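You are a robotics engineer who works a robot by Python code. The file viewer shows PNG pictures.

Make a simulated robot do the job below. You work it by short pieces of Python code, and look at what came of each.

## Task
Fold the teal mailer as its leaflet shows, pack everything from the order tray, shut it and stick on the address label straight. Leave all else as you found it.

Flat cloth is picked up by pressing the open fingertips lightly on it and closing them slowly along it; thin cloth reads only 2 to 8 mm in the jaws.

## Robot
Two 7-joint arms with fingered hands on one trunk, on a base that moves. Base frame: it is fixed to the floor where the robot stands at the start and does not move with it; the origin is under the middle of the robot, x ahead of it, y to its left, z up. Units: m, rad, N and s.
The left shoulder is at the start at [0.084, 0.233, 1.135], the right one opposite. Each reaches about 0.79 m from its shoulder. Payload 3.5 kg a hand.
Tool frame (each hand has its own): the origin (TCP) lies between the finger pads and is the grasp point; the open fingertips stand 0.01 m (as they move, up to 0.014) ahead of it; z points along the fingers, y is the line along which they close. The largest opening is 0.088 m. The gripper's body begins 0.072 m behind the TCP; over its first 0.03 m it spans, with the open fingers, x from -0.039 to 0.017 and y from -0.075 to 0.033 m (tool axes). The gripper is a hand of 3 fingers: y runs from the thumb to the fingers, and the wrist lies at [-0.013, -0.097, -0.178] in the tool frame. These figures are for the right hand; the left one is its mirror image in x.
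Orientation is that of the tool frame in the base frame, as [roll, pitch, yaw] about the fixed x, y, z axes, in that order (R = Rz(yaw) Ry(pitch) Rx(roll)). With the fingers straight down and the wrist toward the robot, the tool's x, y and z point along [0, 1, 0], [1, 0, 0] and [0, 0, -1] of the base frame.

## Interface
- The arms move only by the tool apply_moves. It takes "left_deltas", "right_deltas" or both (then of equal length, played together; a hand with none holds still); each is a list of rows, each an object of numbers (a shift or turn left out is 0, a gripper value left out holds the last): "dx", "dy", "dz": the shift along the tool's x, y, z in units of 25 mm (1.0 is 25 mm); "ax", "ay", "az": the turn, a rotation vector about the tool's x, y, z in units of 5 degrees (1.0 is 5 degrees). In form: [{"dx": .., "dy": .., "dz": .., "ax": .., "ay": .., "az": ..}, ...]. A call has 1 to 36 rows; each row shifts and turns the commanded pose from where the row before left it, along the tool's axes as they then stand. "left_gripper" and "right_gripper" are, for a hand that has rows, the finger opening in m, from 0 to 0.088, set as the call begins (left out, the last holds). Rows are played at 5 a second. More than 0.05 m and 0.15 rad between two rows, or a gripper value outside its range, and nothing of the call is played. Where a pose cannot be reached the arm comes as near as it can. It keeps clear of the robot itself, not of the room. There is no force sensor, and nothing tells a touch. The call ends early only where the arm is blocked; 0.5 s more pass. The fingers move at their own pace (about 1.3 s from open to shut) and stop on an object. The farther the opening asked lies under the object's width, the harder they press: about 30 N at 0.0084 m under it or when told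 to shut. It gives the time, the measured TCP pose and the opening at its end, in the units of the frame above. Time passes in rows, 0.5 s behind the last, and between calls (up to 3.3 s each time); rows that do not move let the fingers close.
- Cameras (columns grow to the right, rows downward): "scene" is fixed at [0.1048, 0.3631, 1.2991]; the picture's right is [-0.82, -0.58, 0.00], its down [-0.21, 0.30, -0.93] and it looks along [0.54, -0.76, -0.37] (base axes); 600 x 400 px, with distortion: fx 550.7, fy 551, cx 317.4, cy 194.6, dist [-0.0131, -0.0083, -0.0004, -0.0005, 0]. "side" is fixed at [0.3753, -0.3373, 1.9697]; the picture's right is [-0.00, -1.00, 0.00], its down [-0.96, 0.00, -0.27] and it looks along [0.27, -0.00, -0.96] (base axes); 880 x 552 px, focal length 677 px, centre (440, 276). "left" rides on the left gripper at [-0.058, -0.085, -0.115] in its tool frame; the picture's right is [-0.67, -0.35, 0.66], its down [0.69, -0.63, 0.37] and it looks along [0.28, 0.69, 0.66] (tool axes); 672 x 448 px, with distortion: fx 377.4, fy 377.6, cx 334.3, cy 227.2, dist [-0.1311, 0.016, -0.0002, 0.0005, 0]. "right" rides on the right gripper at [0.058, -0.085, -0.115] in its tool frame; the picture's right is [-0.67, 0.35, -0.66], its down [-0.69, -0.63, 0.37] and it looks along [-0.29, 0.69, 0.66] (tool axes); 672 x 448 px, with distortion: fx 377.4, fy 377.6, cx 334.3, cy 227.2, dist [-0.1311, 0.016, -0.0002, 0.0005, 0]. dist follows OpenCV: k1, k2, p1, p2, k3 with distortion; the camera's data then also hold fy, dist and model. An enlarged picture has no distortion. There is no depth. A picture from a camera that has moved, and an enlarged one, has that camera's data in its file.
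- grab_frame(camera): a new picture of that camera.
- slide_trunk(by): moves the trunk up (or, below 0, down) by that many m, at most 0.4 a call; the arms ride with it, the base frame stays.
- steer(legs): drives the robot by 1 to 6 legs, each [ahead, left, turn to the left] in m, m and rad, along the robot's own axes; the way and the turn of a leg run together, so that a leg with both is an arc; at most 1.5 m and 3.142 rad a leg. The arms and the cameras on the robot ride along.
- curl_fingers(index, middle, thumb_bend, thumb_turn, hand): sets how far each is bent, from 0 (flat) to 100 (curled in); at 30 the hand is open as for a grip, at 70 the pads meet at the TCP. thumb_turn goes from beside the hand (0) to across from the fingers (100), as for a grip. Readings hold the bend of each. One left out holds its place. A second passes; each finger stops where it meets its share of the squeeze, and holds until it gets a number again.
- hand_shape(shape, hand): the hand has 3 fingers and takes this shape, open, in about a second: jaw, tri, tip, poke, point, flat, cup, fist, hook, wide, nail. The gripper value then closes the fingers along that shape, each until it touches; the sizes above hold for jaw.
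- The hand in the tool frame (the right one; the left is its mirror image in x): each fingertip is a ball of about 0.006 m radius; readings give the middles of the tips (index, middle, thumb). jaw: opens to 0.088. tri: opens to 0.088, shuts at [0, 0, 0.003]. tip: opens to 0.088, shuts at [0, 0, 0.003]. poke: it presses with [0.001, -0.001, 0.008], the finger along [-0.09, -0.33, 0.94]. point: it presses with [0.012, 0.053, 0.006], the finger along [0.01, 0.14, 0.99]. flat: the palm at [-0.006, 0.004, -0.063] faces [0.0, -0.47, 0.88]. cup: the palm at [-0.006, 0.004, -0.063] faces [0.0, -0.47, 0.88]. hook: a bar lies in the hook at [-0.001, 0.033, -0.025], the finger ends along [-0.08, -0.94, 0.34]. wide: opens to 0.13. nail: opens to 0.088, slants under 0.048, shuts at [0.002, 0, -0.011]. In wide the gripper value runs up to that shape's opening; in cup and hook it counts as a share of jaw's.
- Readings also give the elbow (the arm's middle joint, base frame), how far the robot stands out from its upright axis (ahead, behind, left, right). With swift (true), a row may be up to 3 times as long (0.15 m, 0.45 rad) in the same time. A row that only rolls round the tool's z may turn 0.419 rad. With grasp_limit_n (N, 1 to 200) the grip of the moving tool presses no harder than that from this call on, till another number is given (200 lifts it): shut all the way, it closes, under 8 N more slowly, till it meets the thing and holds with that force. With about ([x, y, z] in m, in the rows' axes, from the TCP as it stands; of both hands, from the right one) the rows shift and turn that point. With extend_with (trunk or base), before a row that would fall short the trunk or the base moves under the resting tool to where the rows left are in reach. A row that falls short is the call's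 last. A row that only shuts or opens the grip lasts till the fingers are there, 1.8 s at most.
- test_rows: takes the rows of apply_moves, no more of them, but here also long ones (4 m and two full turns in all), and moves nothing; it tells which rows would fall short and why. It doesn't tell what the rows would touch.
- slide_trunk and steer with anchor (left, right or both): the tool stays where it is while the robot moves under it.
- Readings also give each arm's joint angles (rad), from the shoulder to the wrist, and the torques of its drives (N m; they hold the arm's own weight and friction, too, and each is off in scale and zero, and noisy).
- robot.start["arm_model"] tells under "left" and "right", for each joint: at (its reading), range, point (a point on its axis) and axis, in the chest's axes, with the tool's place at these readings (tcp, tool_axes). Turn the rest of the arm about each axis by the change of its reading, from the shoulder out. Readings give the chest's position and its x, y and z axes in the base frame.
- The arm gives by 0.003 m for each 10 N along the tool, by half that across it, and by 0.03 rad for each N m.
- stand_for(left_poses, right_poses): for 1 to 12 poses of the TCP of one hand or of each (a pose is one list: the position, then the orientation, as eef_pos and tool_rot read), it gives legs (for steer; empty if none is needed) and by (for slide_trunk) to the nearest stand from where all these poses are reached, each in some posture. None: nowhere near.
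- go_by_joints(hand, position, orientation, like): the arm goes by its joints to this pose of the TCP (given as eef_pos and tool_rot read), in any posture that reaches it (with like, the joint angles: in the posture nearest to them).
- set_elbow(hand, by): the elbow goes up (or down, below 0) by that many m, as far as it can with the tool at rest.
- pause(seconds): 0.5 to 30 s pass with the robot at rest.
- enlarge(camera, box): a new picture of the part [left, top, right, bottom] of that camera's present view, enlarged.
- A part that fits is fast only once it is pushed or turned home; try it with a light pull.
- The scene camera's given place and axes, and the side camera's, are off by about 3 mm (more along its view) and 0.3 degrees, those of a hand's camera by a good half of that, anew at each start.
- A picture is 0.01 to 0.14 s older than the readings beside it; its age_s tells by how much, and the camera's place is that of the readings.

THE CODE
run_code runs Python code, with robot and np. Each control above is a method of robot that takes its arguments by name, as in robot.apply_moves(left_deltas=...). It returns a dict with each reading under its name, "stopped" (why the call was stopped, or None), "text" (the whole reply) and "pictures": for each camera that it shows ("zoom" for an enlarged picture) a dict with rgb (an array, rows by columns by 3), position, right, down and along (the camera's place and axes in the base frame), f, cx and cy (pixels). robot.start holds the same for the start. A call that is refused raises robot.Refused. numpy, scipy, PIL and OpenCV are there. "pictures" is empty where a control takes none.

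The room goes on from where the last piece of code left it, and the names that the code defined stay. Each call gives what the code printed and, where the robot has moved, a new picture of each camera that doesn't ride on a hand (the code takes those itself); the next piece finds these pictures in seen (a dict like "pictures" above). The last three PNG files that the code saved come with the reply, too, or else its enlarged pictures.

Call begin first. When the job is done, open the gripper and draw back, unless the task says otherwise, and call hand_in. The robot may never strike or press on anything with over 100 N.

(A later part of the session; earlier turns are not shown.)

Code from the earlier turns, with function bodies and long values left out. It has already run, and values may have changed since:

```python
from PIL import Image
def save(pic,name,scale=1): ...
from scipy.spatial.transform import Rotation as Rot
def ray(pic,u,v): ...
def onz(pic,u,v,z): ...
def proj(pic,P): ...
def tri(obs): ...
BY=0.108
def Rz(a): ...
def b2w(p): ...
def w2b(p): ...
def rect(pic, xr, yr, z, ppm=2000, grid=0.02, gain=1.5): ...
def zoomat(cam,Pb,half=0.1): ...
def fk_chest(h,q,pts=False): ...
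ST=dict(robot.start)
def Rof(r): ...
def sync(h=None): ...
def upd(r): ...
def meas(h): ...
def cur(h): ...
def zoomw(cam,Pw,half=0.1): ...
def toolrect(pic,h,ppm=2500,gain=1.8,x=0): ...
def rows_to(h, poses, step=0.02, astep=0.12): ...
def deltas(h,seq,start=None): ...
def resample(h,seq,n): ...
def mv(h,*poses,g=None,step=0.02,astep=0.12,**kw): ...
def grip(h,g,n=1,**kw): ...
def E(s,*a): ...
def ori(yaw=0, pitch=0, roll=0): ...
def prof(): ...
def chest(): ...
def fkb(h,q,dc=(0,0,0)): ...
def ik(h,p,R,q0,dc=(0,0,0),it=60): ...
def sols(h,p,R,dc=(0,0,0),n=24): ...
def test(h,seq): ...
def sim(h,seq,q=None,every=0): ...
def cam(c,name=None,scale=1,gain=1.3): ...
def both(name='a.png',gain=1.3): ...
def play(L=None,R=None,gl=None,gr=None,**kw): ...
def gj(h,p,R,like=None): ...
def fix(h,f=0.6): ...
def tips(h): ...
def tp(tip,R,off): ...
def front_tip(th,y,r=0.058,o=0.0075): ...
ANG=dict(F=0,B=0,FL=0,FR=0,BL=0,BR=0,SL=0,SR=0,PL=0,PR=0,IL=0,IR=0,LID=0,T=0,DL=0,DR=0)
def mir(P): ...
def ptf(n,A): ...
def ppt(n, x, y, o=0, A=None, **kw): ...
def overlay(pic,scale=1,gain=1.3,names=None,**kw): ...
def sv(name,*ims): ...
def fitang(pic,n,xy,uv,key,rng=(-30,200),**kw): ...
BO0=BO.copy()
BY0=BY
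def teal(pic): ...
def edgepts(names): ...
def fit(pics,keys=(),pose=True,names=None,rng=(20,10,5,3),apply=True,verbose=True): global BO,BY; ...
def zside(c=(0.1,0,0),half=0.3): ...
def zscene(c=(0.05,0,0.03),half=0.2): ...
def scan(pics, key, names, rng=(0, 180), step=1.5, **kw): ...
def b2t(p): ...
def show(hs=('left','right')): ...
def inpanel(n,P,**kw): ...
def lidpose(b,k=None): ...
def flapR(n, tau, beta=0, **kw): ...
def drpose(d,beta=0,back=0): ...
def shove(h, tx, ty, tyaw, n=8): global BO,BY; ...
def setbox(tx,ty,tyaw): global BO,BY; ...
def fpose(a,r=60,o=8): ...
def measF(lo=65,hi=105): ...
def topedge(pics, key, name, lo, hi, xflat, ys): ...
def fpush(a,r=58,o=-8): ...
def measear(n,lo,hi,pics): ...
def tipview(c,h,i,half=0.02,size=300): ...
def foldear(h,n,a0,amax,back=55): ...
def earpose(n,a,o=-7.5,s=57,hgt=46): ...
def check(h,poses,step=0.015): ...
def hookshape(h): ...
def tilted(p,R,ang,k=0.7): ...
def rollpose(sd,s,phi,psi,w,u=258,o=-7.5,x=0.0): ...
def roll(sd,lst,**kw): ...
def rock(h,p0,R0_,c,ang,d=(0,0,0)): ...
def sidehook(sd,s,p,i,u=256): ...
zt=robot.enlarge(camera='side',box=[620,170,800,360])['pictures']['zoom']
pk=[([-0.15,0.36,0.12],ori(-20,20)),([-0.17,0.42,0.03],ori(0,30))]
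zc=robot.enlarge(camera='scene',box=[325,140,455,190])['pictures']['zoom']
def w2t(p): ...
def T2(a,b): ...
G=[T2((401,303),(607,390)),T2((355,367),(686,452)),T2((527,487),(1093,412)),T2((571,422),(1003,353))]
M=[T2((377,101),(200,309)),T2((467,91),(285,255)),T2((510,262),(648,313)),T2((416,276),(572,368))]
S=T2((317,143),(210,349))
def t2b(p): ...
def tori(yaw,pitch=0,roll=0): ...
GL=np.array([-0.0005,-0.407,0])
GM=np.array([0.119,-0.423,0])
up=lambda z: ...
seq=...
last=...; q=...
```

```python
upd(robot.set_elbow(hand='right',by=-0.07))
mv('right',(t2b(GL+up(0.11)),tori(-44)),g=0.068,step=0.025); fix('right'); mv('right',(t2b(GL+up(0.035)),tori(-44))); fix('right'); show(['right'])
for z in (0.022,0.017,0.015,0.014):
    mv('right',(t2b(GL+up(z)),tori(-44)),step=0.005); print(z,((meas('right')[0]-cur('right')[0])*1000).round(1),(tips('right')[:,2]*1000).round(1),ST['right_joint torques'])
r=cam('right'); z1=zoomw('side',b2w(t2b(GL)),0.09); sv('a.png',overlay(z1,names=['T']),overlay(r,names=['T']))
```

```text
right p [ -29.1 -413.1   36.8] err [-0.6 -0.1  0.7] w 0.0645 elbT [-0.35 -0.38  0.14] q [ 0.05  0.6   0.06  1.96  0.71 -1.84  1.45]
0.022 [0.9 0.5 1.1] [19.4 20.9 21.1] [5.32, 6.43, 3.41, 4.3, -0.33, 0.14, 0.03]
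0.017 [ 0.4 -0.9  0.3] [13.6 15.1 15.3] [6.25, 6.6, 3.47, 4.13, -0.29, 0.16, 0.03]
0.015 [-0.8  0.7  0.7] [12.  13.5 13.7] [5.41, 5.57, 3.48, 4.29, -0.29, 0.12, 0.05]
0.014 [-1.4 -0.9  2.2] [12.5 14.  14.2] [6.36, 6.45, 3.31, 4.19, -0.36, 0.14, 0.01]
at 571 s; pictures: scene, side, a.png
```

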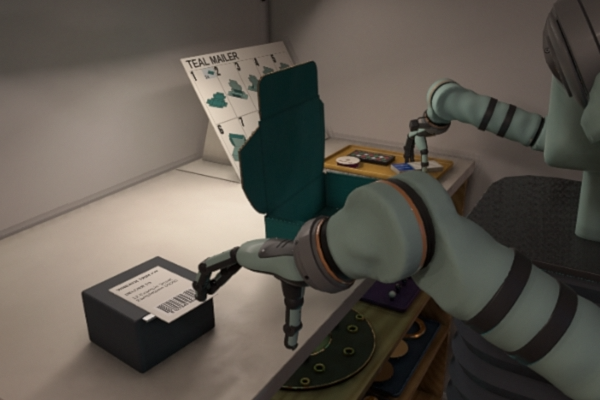

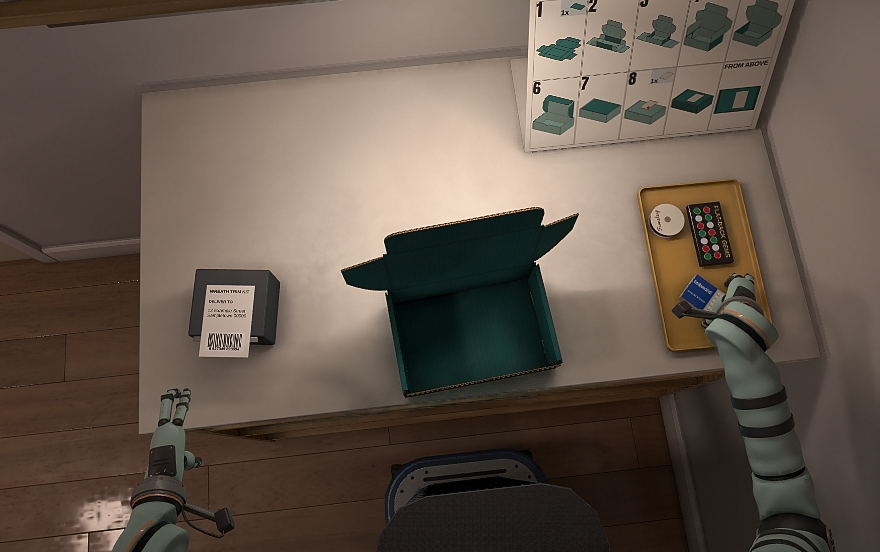

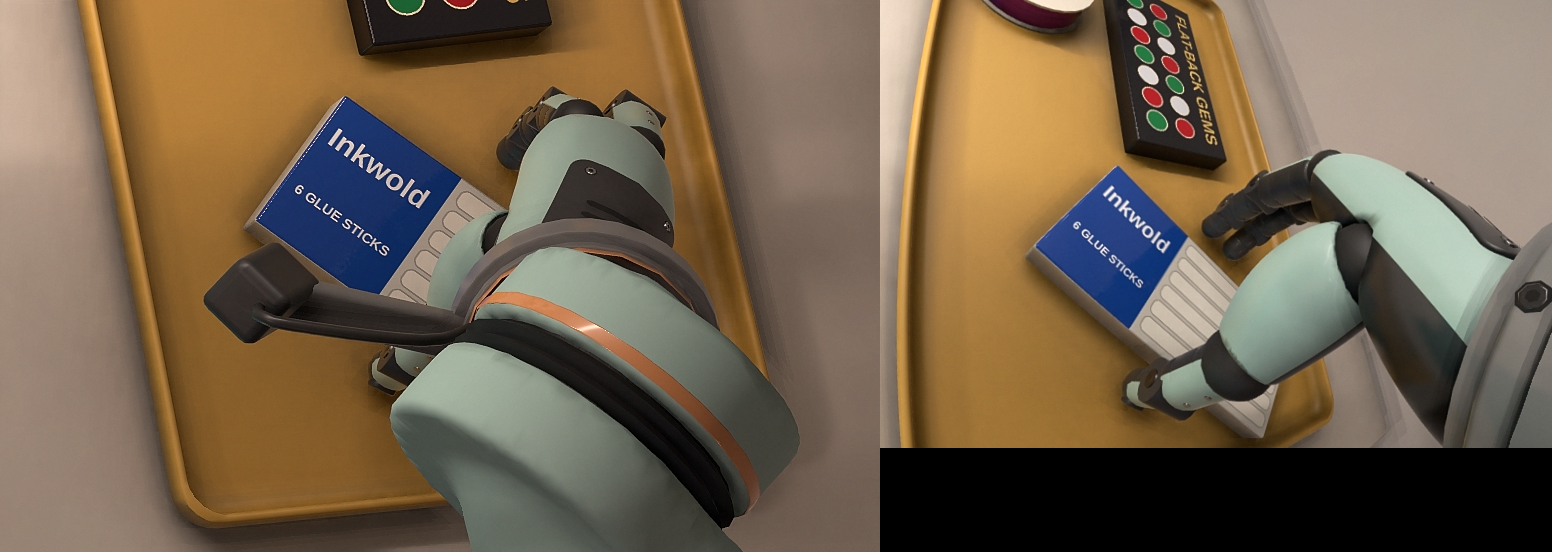

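```python
for z in (0.0125,0.0115):
    mv('right',(t2b(GL+up(z)),tori(-44)),step=0.005); print(z,((meas('right')[0]-cur('right')[0])*1000).round(1),(tips('right')[:,2]*1000).round(1),ST['right_joint torques'])
grip('right',0.0,grasp_limit_n=10); print(ST['right_width'],(tips('right')[:,2]*1000).round(1))
mv('right',(t2b(GL+up(0.03)),tori(-44)),step=0.006); mv('right',(t2b(GL+up(0.06)),tori(-44)),step=0.012); print(ST['right_width'])
r=cam('right'); sv('a.png',overlay(r,names=['T']))
```

```text
0.0125 [-0.7 -1.3  1.7] [10.6 10.6 12.1] [4.64, 6.35, 3.24, 3.76, -0.27, -0.03, 0.08]
0.0115 [-0.7 -1.3  2.6] [10.5 10.5 12. ] [4.65, 6.11, 3.26, 3.68, -0.24, -0.07, 0.03]
0.0485 [11.2 11.5 13.1]
0.0445
at 575 s; pictures: scene, side, a.png
```

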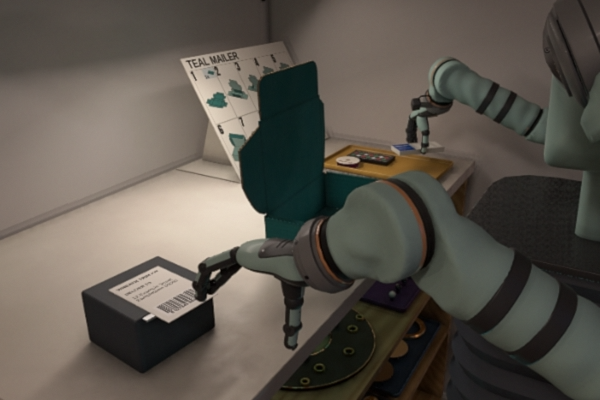

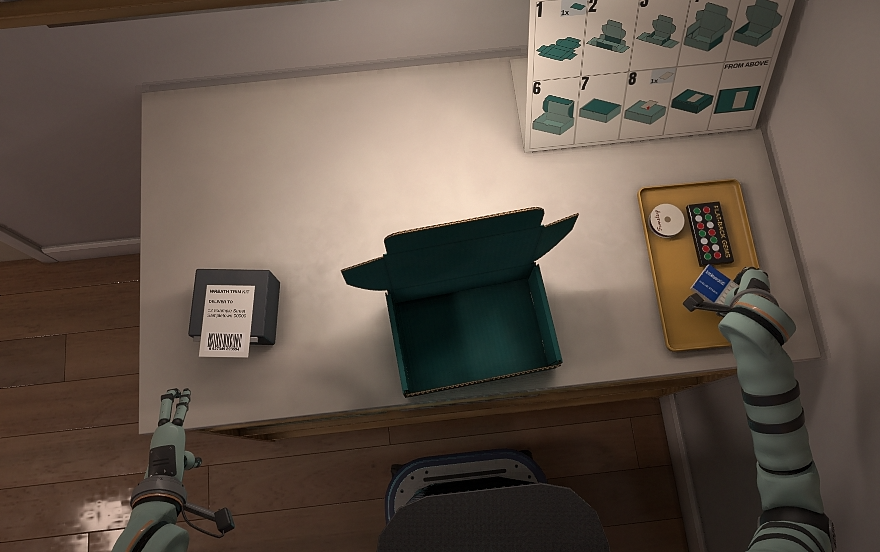

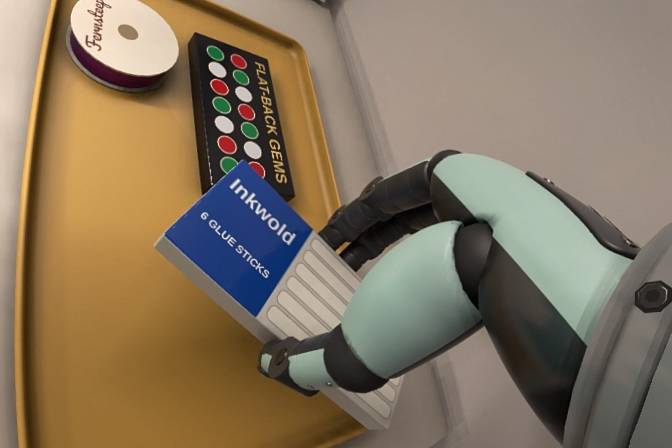

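```python
upd(robot.pause(seconds=1)); print(ST['right_width'],ST['right_fingertips'])
z2=zoomw('scene',np.array(ST['right_eef_pos']),0.06); sv('a.png',overlay(z2,gain=2,names=['T']))
```

```text
0.0445 [[0.0047, 0.0286, 0.0036], [-0.0087, 0.0291, 0.0032], [0.0004, -0.029, 0.0023]]
at 576 s; pictures: scene, side, a.png
```

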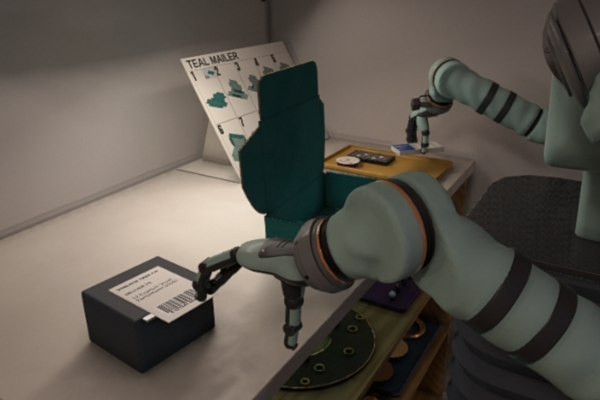

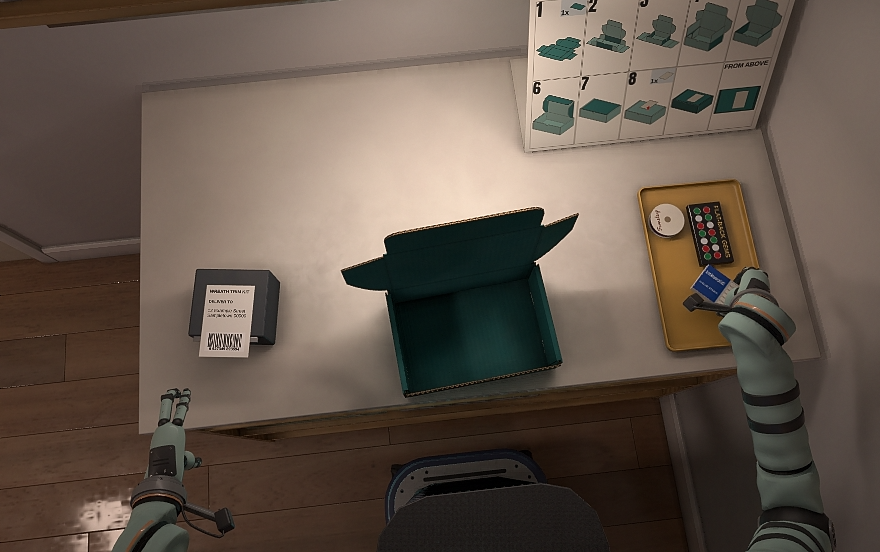

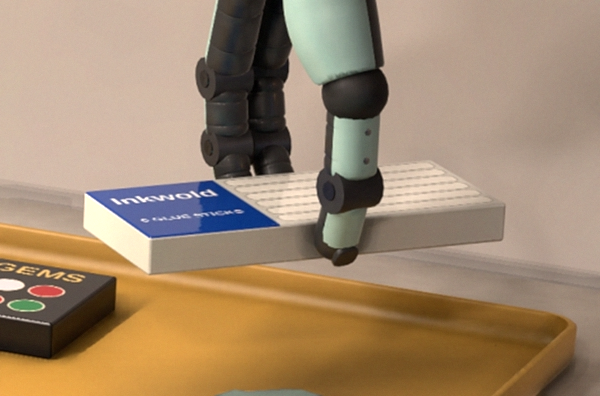

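```python
mv('right',(t2b(GL+up(0.12)),tori(-44)),([-0.005,-0.22,0.125],ori(40)),([0.005,-0.10,0.12],ori(90)),([0.010,-0.064,0.11],ori(90)),step=0.02,astep=0.1); fix('right'); show(['right'])
z1=zside((0,-0.03,0.05),0.13); r=cam('right'); sv('a.png',overlay(z1,gain=1.8),overlay(r,gain=1.8))
```

```text
right p [ 11.1 -65.8 112. ] err [ 0.4 -0.7  0.8] w 0.0445 elbT [-0.18 -0.31  0.18] q [ 0.65  0.45 -0.41  1.75  1.87 -1.98 -0.15]
at 583 s; pictures: scene, side, a.png
```

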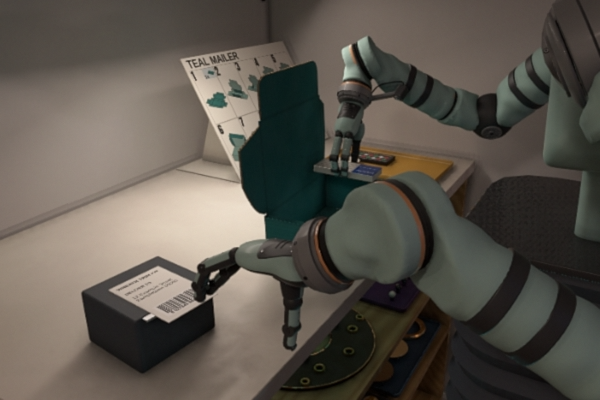

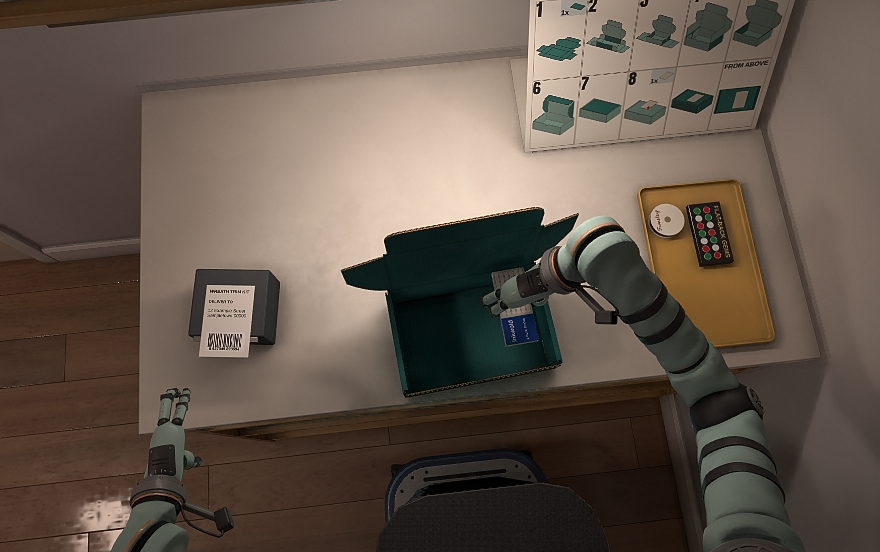

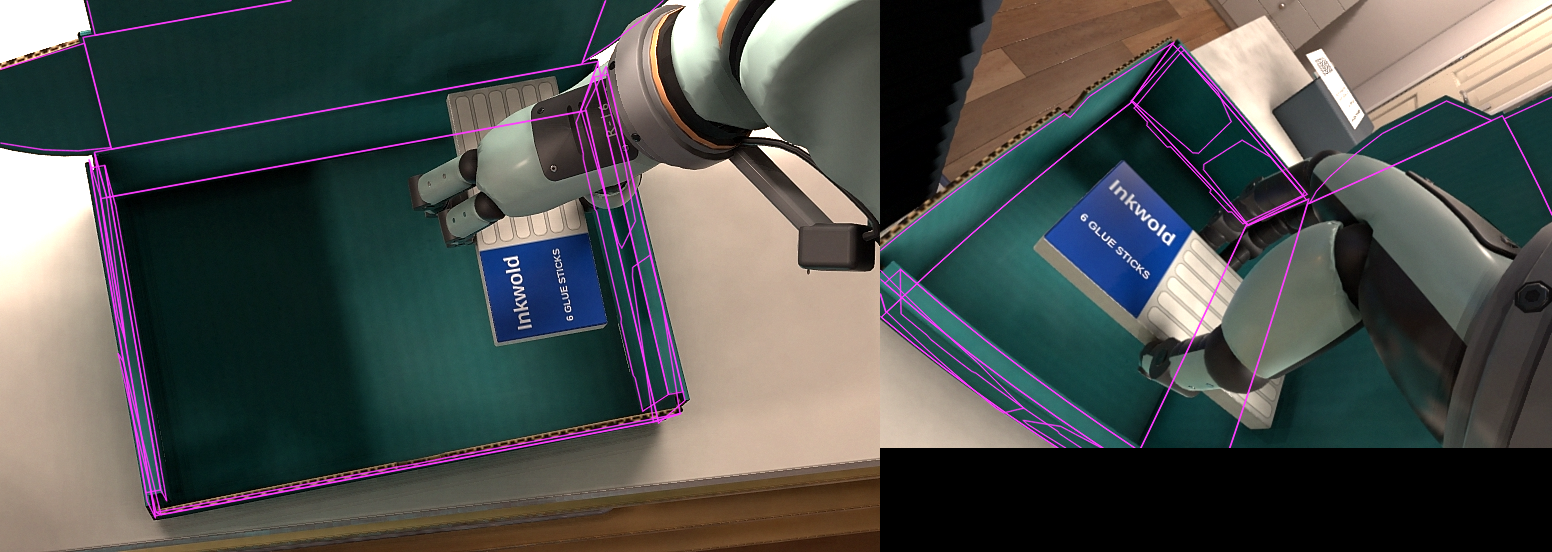

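```python
def place(p,R,w,z=0.0135):
    mv('right',([p[0],p[1],0.035],R),step=0.015); mv('right',([p[0],p[1],z],R),step=0.005); print('down',((meas('right')[0]-cur('right')[0])*1000).round(1))
    grip('right',w); mv('right',([p[0],p[1],0.03],R),step=0.006); mv('right',([p[0],p[1],0.12],R))
place([0.009,-0.064],ori(90),0.057,0.0125)
mv('right',([0.0,-0.25,0.13],ori(0)),g=0.072,step=0.025); path=[(t2b(GM+up(0.11)),tori(-90)),(t2b(GM+up(0.035)),tori(-90))]; check('right',path)
mv('right',*path); fix('right'); show(['right'])
r=cam('right'); z1=zside((0,-0.03,0.03),0.13); sv('a.png',overlay(z1,names=['T'],gain=1.8),overlay(r,names=['T']))
```

```text
down [-2.8  0.2 -0.2]
right p [  89.5 -438.6   34.1] err [-0.4 -0.4 -0.4] w 0.0729 elbT [-0.18 -0.31  0.18] q [ 0.65  0.42  0.03  1.15  0.48 -2.15  2.19]
at 598 s; pictures: scene, side, a.png
```

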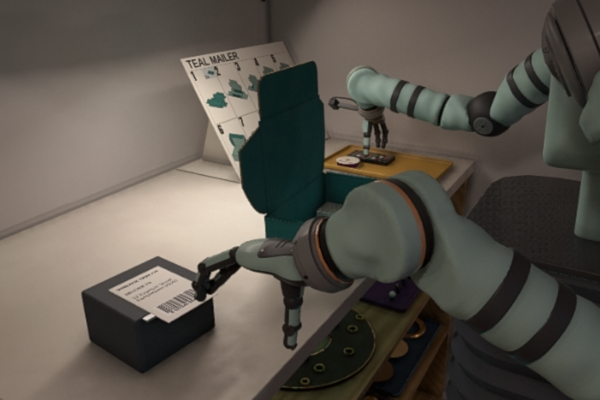

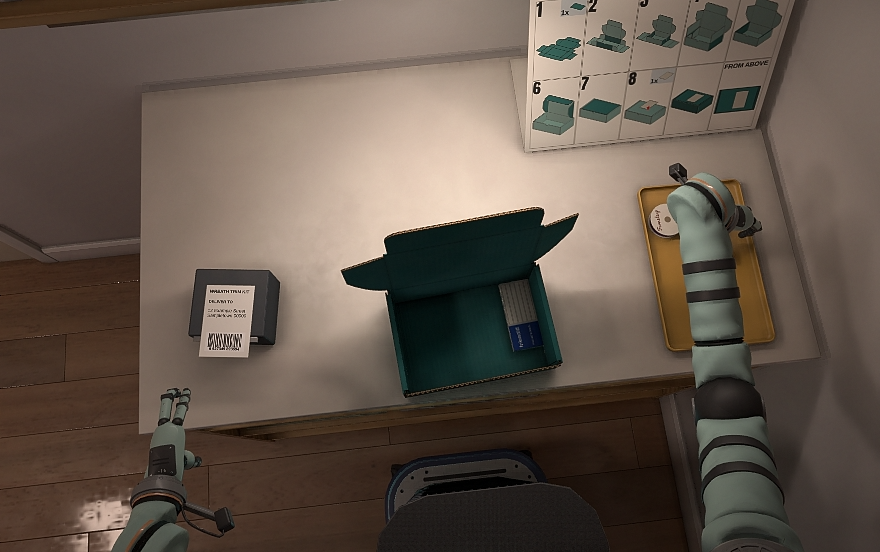

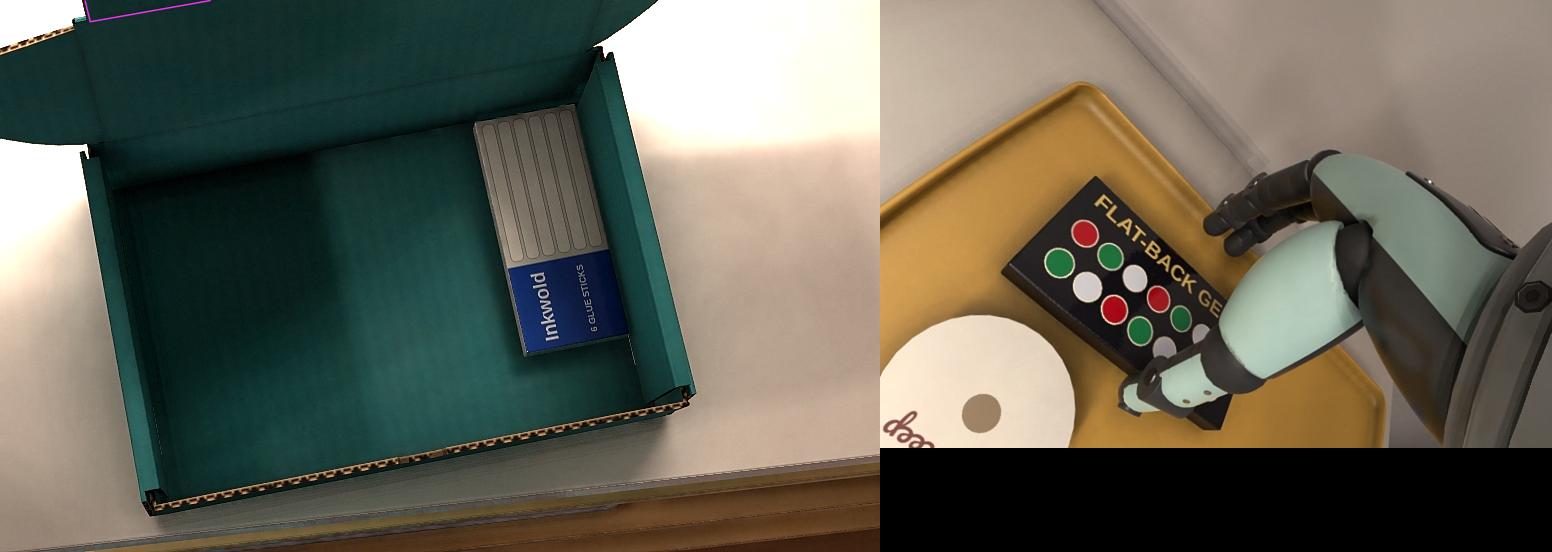

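```python
for uv in [(473,123),(575,104),(629,333),(524,353)]: print((w2b(onz(z1,*uv,0.874))*1000).round(1))
print('slot R',(w2b(onz(z1,634,350,0.863))*1000).round(1),'slot L',(w2b(onz(z1,155,430,0.863))*1000).round(1))
Image.fromarray(rect(z1,(-0.11,0.11),(-0.15,0.15),0.014,ppm=3000,gain=2)).save('a.png'); print(ST['right_width'])
```

```text
[ 74.3 -62.2  14. ]
[  74.6 -112.8   14. ]
[ -39.6 -113.4   14. ]
[-39.8 -62.7  14. ]
slot R [ -46.4 -115.9    3. ] slot L [-42.  114.6   3. ]
0.0729
at 598 s; pictures: a.png
```

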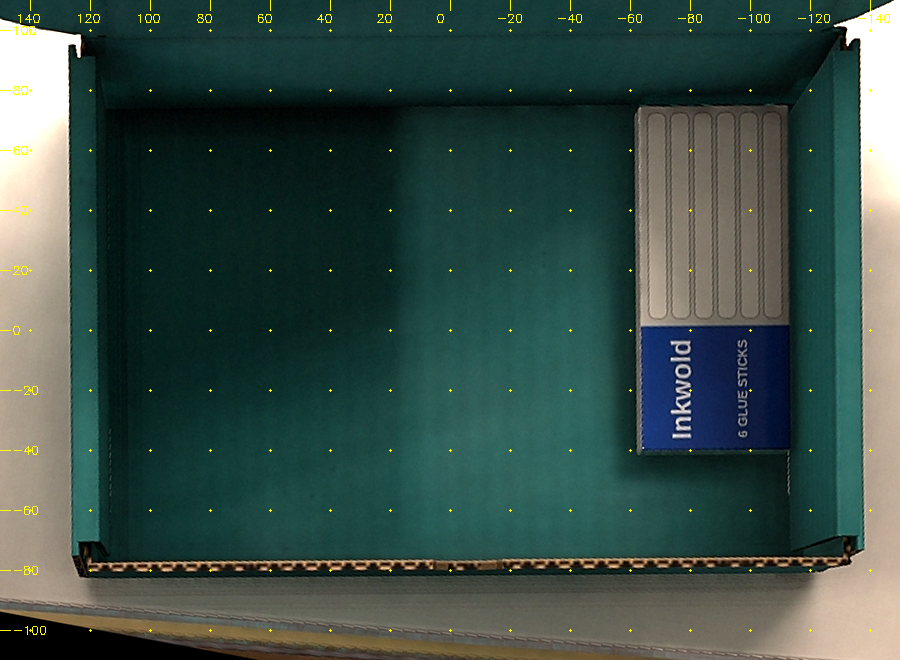

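```python
for z in (0.02,0.0145,0.0135):
    mv('right',(t2b(GM+up(z)),tori(-90)),step=0.005); print(z,((meas('right')[0]-cur('right')[0])*1000).round(1),(tips('right')[:,2]*1000).round(1))
grip('right',0.0,grasp_limit_n=8); print(ST['right_width'],(tips('right')[:,2]*1000).round(1))
mv('right',(t2b(GM+up(0.03)),tori(-90)),step=0.006); mv('right',(t2b(GM+up(0.07)),tori(-90)),step=0.012); print(ST['right_width'])
z2=zoomw('scene',np.array(ST['right_eef_pos']),0.06); r=cam('right'); sv('a.png',overlay(z2,gain=2,names=['T']),overlay(r,names=['T']))
```

```text
0.02 [ 0.5  0.4 -0.8] [15.4 16.2 16.9]
0.0145 [-1.2 -0.8 -1.1] [ 9.7 10.6 11. ]
0.0135 [-1.4 -0.3 -0.3] [ 9.5 10.  10.8]
0.0619 [ 8.6 10.1 10.5]
0.0508
at 603 s; pictures: scene, side, a.png
```

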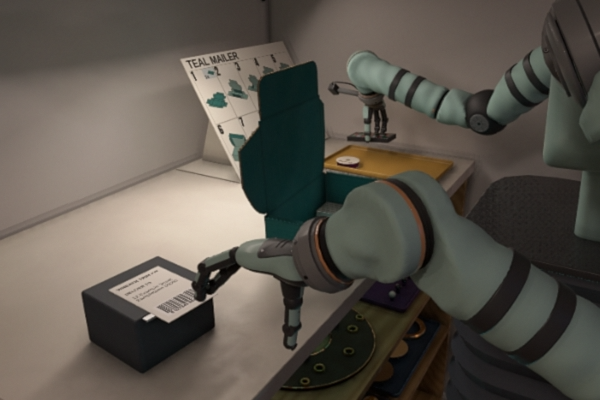

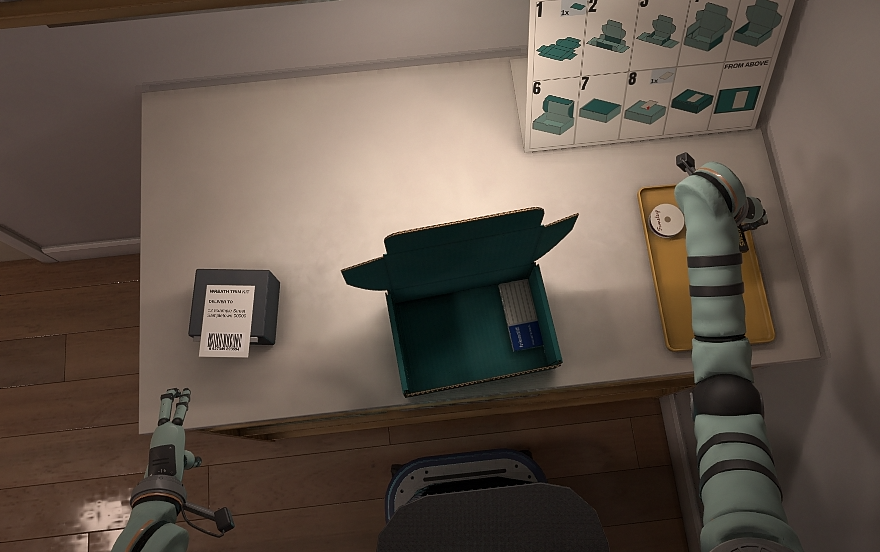

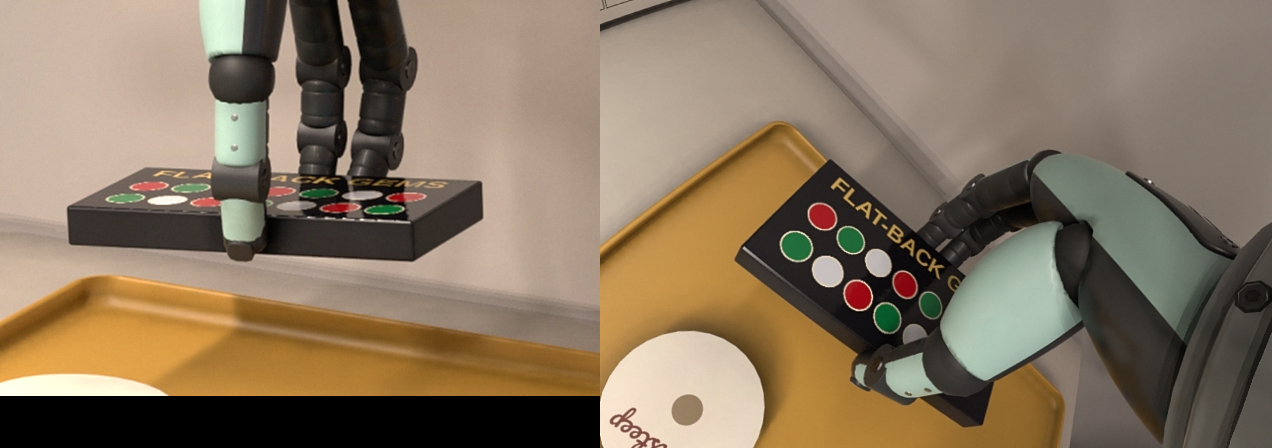

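```python
mv('right',(t2b(GM+up(0.12)),tori(-90)),([-0.005,-0.27,0.125],ori(0)),([0.0,-0.12,0.125],ori(75)),([0.013,0.0,0.11],ori(90)),step=0.02,astep=0.1); fix('right')
mv('right',([0.013,0.0,0.035],ori(90)),step=0.015); mv('right',([0.013,0.0,0.0125],ori(90)),step=0.005); print('down',((meas('right')[0]-cur('right')[0])*1000).round(1),(tips('right')*1000).round(1))
r1=cam('right'); grip('right',0.072); print(ST['right_width'],(tips('right')*1000).round(1)); r=cam('right')
sv('a.png',overlay(r1,gain=1.8,names=['T']),overlay(r,gain=1.8,names=['T']))
```

```text
down [0.6 0.7 2.2] [[  8.9  31.8   9.6]
 [ 23.3  31.7  11.5]
 [ 13.8 -31.8  11.6]]
0.0721 [[  7.   40.7  10.1]
 [ 21.9  41.4  11.1]
 [ 12.  -42.7  11.6]]
at 617 s; pictures: scene, side, a.png
```

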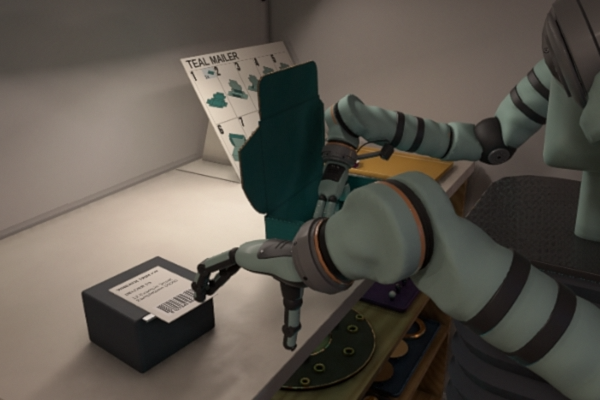

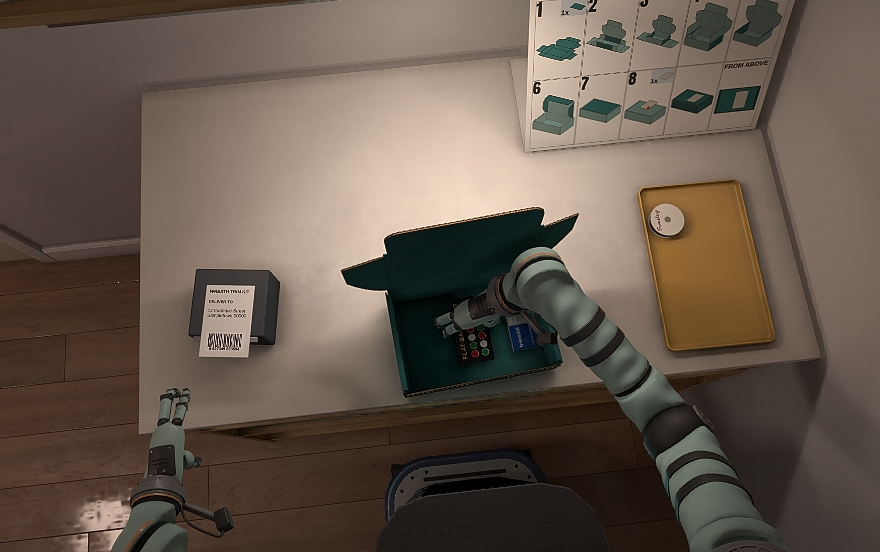

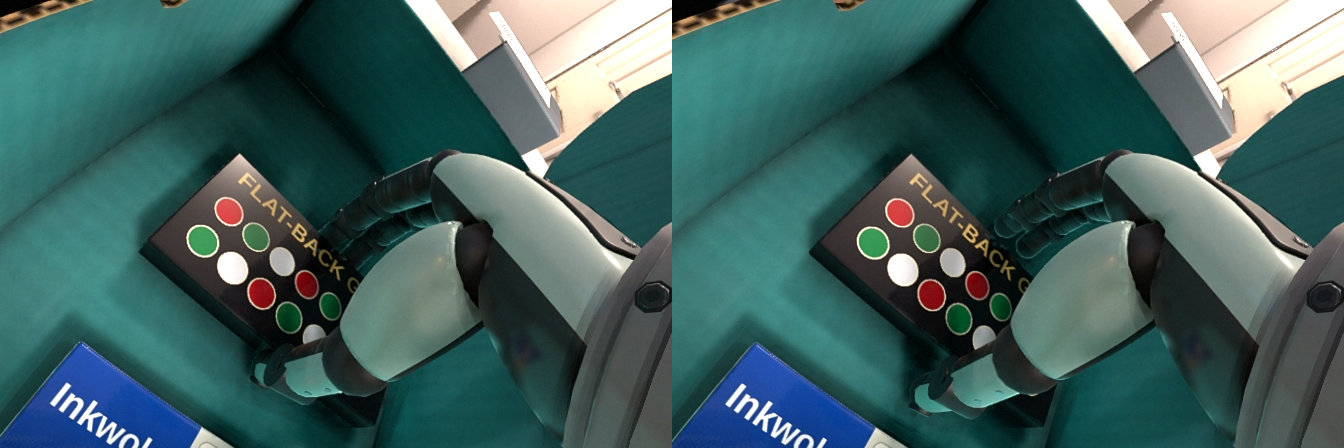

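```python
mv('right',([0.013,0.0,0.03],ori(90)),step=0.006); mv('right',([0.013,0.0,0.12],ori(90)),([-0.03,-0.07,0.13],ori(10)))
upd(robot.hand_shape(shape='point',hand='right')); upd(robot.pause(seconds=1)); PR=np.array(ST['right_fingertips'][0]); print(PR)
RD=ori(5,0); mv('right',tp([0.017,-0.078,0.10],RD,PR),tp([0.017,-0.078,0.035],RD,PR)); fix('right')
for z in (0.024,0.021,0.0195,0.018):
    mv('right',tp([0.017,-0.078,z],RD,PR),step=0.004); print(z,((meas('right')[0]-cur('right')[0])*1000).round(1),(tips('right')[0]*1000).round(1),ST['right_joint torques'][:4])
mv('right',tp([0.013,-0.05,0.018],RD,PR),step=0.004); mv('right',tp([0.013,-0.05,0.04],RD,PR),tp([0.013,-0.05,0.12],RD,PR),tp([0.0,-0.25,0.14],RD,PR))
z1=zside((0,0,0.03),0.13); Image.fromarray(rect(z1,(-0.11,0.11),(-0.15,0.15),0.014,ppm=2500,gain=2)).save('a.png')
```

```text
[ 0.012   0.0527 -0.0002]
0.024 [0.2 0.  0.1] [ 17.2 -77.9  23.9] [6.22, 0.82, 2.87, 4.74]
0.021 [-0.9 -1.3 -1.3] [ 16.1 -79.2  19.5] [6.02, 1.62, 2.51, 4.43]
0.0195 [-0.2 -0.1 -0.5] [ 16.8 -78.1  18.9] [5.95, 1.2, 2.24, 3.98]
0.018 [-0.2  0.4  0.6] [ 16.6 -79.   18.8] [5.22, 2.0, 1.89, 3.39]
at 635 s; pictures: scene, side, a.png
```

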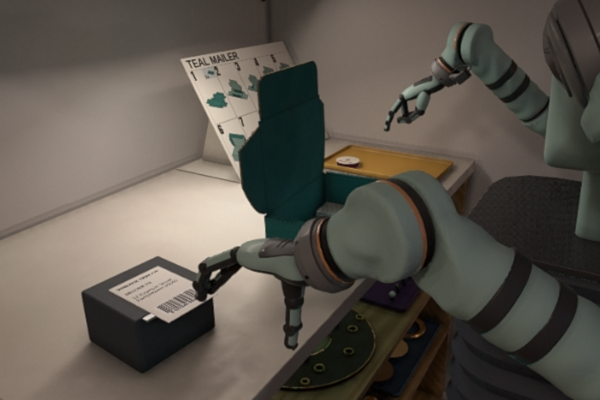

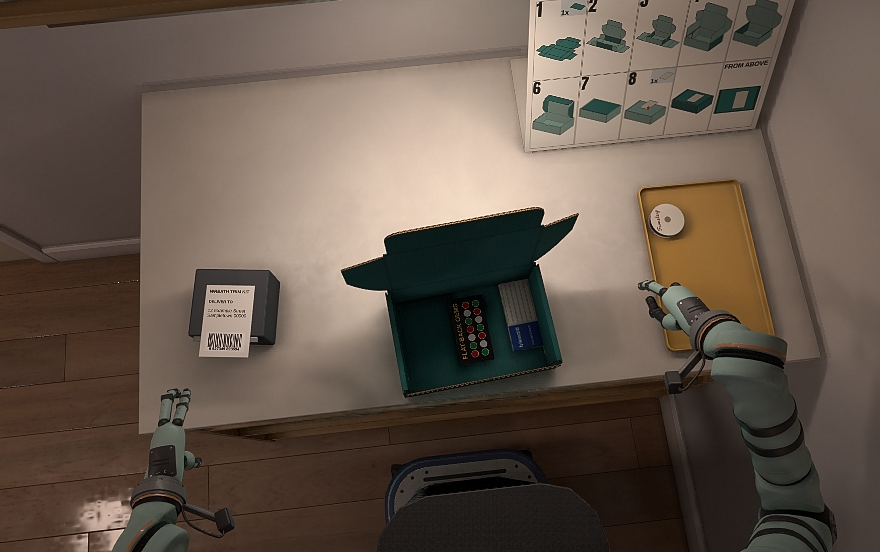

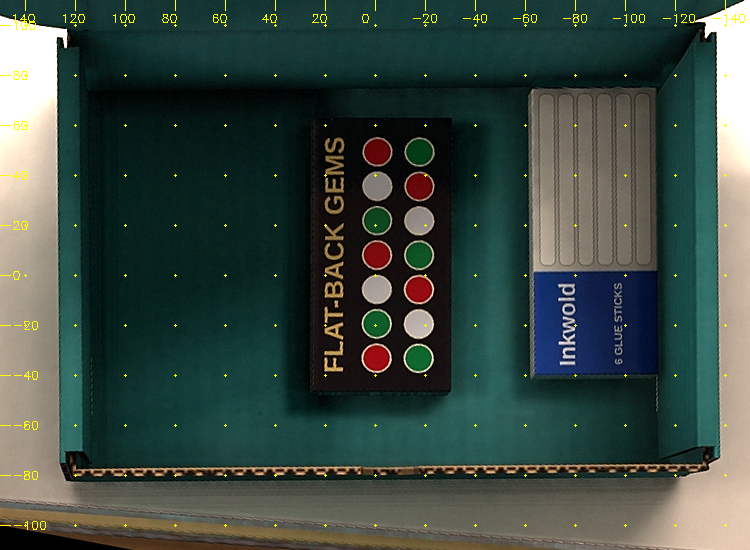

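```python
upd(robot.hand_shape(shape='flat',hand='right')); upd(robot.pause(seconds=1.5)); print(ST['right_fingertips'],ST['right_bend']); PM=np.array(ST['right_fingertips'][1])
RD=ori(0,-10); path=[tp([0.02,-0.25,0.14],RD,PM),tp([0.02,-0.087,0.13],RD,PM),tp([0.02,-0.087,0.035],RD,PM)]; check('right',path); mv('right',*path); fix('right')
for z in (0.024,0.021,0.018,0.016):
    mv('right',tp([0.02,-0.087,z],RD,PM),step=0.004); print(z,((meas('right')[0]-cur('right')[0])*1000).round(1),(tips('right')[1]*1000).round(1),ST['right_joint torques'][:4])
r1=cam('right')
mv('right',tp([0.017,-0.06,0.016],RD,PM),step=0.003); r=cam('right'); print((tips('right')[1]*1000).round(1))
sv('a.png',overlay(r1,gain=1.8,names=['T']),overlay(r,gain=1.8,names=['T']))
```

```text
[[0.0105, 0.0813, -0.0196], [-0.0083, 0.0857, -0.012], [0.0341, 0.0466, -0.0403]] [0.0, 1.0, 70.0, 0.0]
0.024 [-1.2 -0.7  1.1] [ 19.7 -87.7  25.7] [7.65, 2.27, 3.58, 4.22]
0.021 [0.5 0.2 0.2] [ 19.3 -88.   20.8] [7.39, 2.45, 3.52, 3.92]
0.018 [-0.3 -0.3  1.1] [ 20.2 -88.4  20.2] [7.12, 2.32, 3.33, 3.57]
0.016 [-0.7  0.4  0.4] [ 23.8 -87.7  20. ] [7.62, 1.53, 3.82, 3.64]
[ 21.9 -60.5  22. ]
at 647 s; pictures: scene, side, a.png
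```

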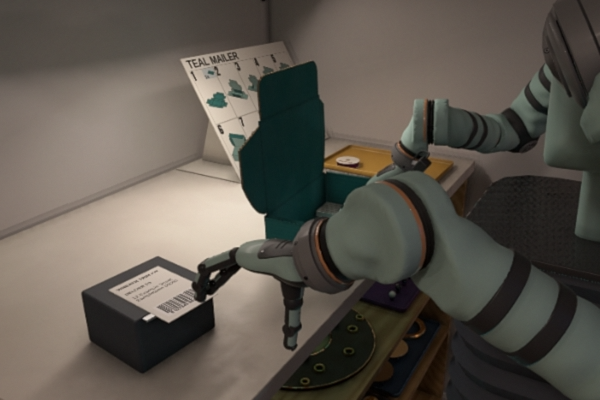

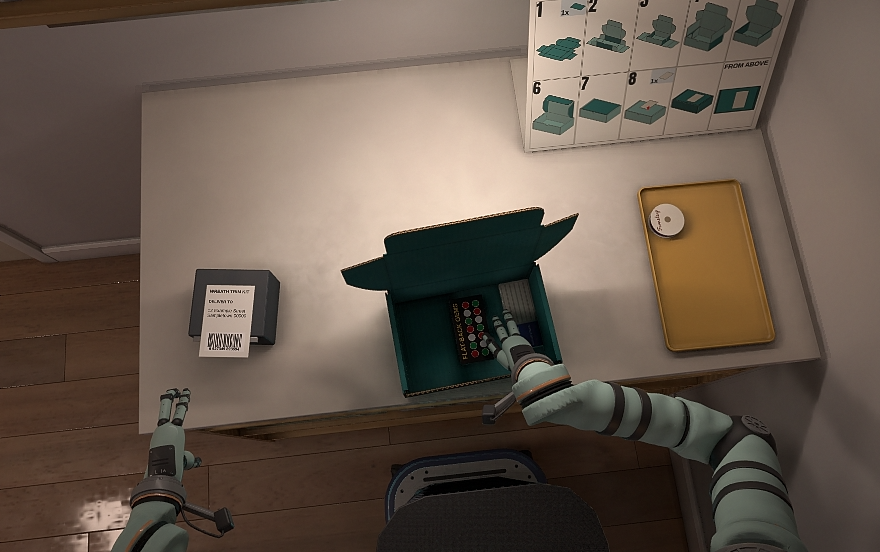

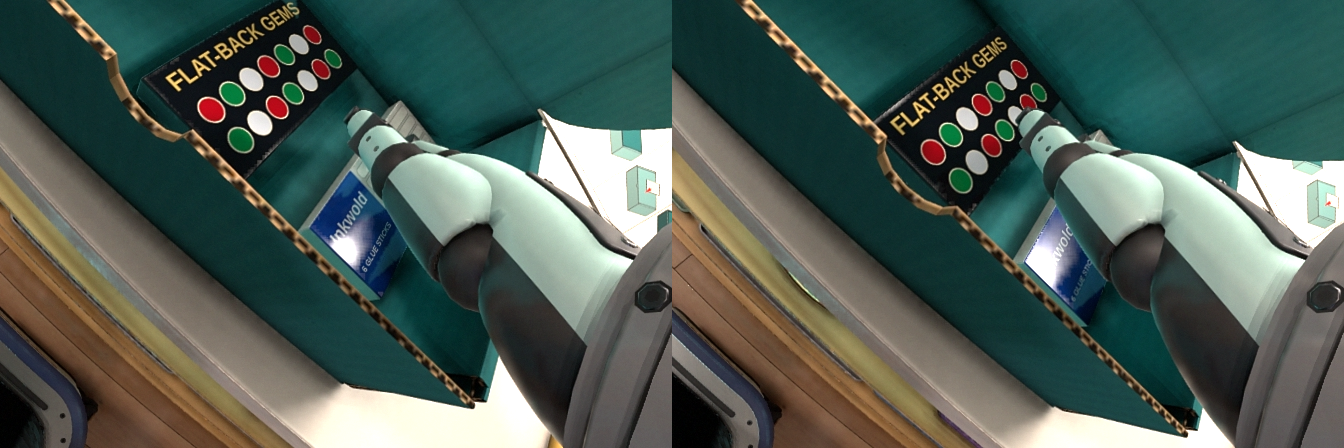

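```python
mv('right',tp([0.017,-0.06,0.035],RD,PM)); upd(robot.curl_fingers(index=15,middle=8,hand='right')); upd(robot.pause(seconds=1)); FTs=np.array(ST['right_fingertips']); print(FTs); PM=FTs[:2].mean(0)
RD=ori(0,-2); mv('right',tp([0.015,-0.088,0.04],RD,PM),tp([0.015,-0.088,0.028],RD,PM)); t0=np.array(ST['right_joint torques']); print((tips('right')*1000).round(1))
for z in (0.02,0.016,0.012,0.009):
    mv('right',tp([0.015,-0.088,z],RD,PM),step=0.004); print(z,((meas('right')[0]-cur('right')[0])*1000).round(1),(tips('right')[:2]*1000).round(0).tolist(),(np.array(ST['right_joint torques'])-t0).round(2))
r1=cam('right'); sv('a.png',overlay(r1,gain=1.8,names=['T']))
```

```text
[[ 0.0068  0.0672 -0.0068]
 [-0.0091  0.0827 -0.009 ]
 [ 0.0342  0.0474 -0.0387]]
[[  6.9 -79.8  27.2]
 [ 22.5 -95.6  28.8]
 [-11.9 -52.5  59.8]]
0.02 [-0.8 -0.1  1. ] [[6.0, -80.0, 20.0], [22.0, -96.0, 22.0]] [-0.16  0.18 -0.46  0.16 -0.04  0.16 -0.02]
0.016 [-1.2 -0.1  2.9] [[7.0, -80.0, 20.0], [22.0, -96.0, 22.0]] [-1.    0.78 -1.43 -1.67  0.47  0.09 -0.09]
0.012 [-1.2  1.   3.7] [[8.0, -78.0, 18.0], [21.0, -95.0, 19.0]] [-2.53  1.04 -2.32 -2.56  0.83  0.13 -0.05]
0.009 [-1.8 -0.2  4.5] [[8.0, -80.0, 17.0], [22.0, -96.0, 18.0]] [-3.52  0.28 -2.95 -3.25  1.18  0.1  -0.01]
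at 653 s; pictures: scene, side, a.png
```

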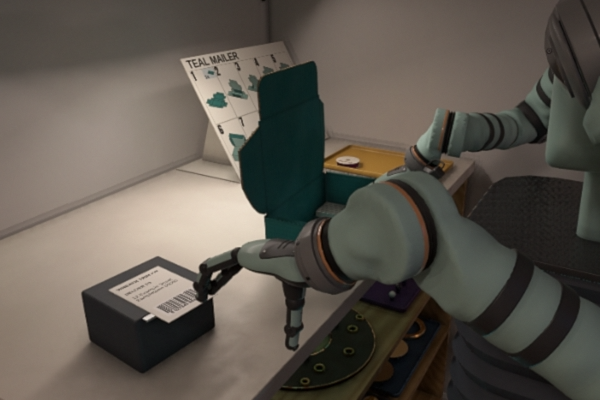

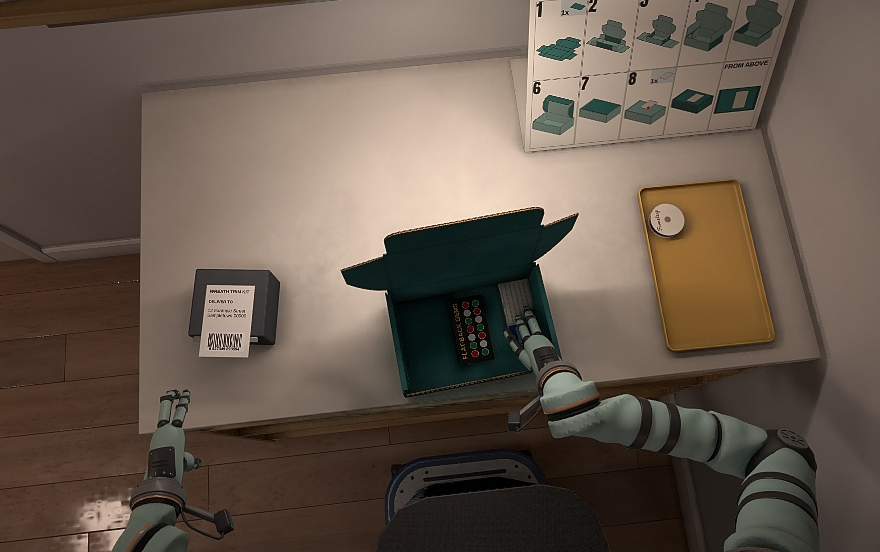

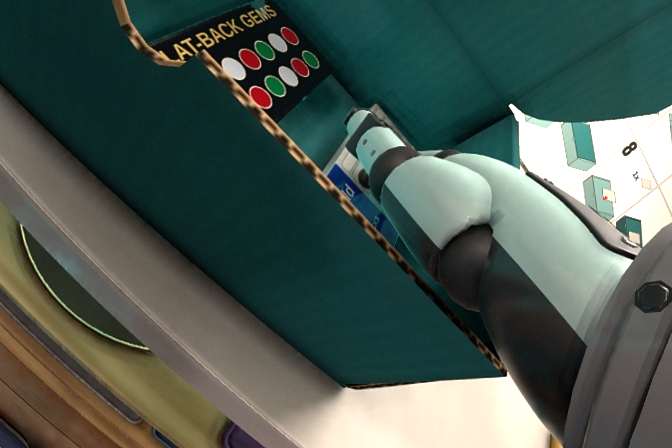

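```python
mv('right',tp([0.013,-0.063,0.010],RD,PM),step=0.003); print((tips('right')[:2]*1000).round(0).tolist(),(np.array(ST['right_joint torques'])-t0).round(2))
mv('right',tp([0.013,-0.063,0.04],RD,PM),step=0.008); mv('right',tp([0.013,-0.063,0.12],RD,PM),tp([0.03,-0.25,0.14],RD,PM))
z1=zside((0,0,0.03),0.13); Image.fromarray(rect(z1,(-0.11,0.11),(-0.15,0.15),0.014,ppm=2500,gain=2)).save('a.png')
```

```text
[[9.0, -60.0, 18.0], [20.0, -77.0, 18.0]] [-1.88 -2.62 -3.4  -1.37  1.63  0.95 -0.23]
at 660 s; pictures: scene, side, a.png
```

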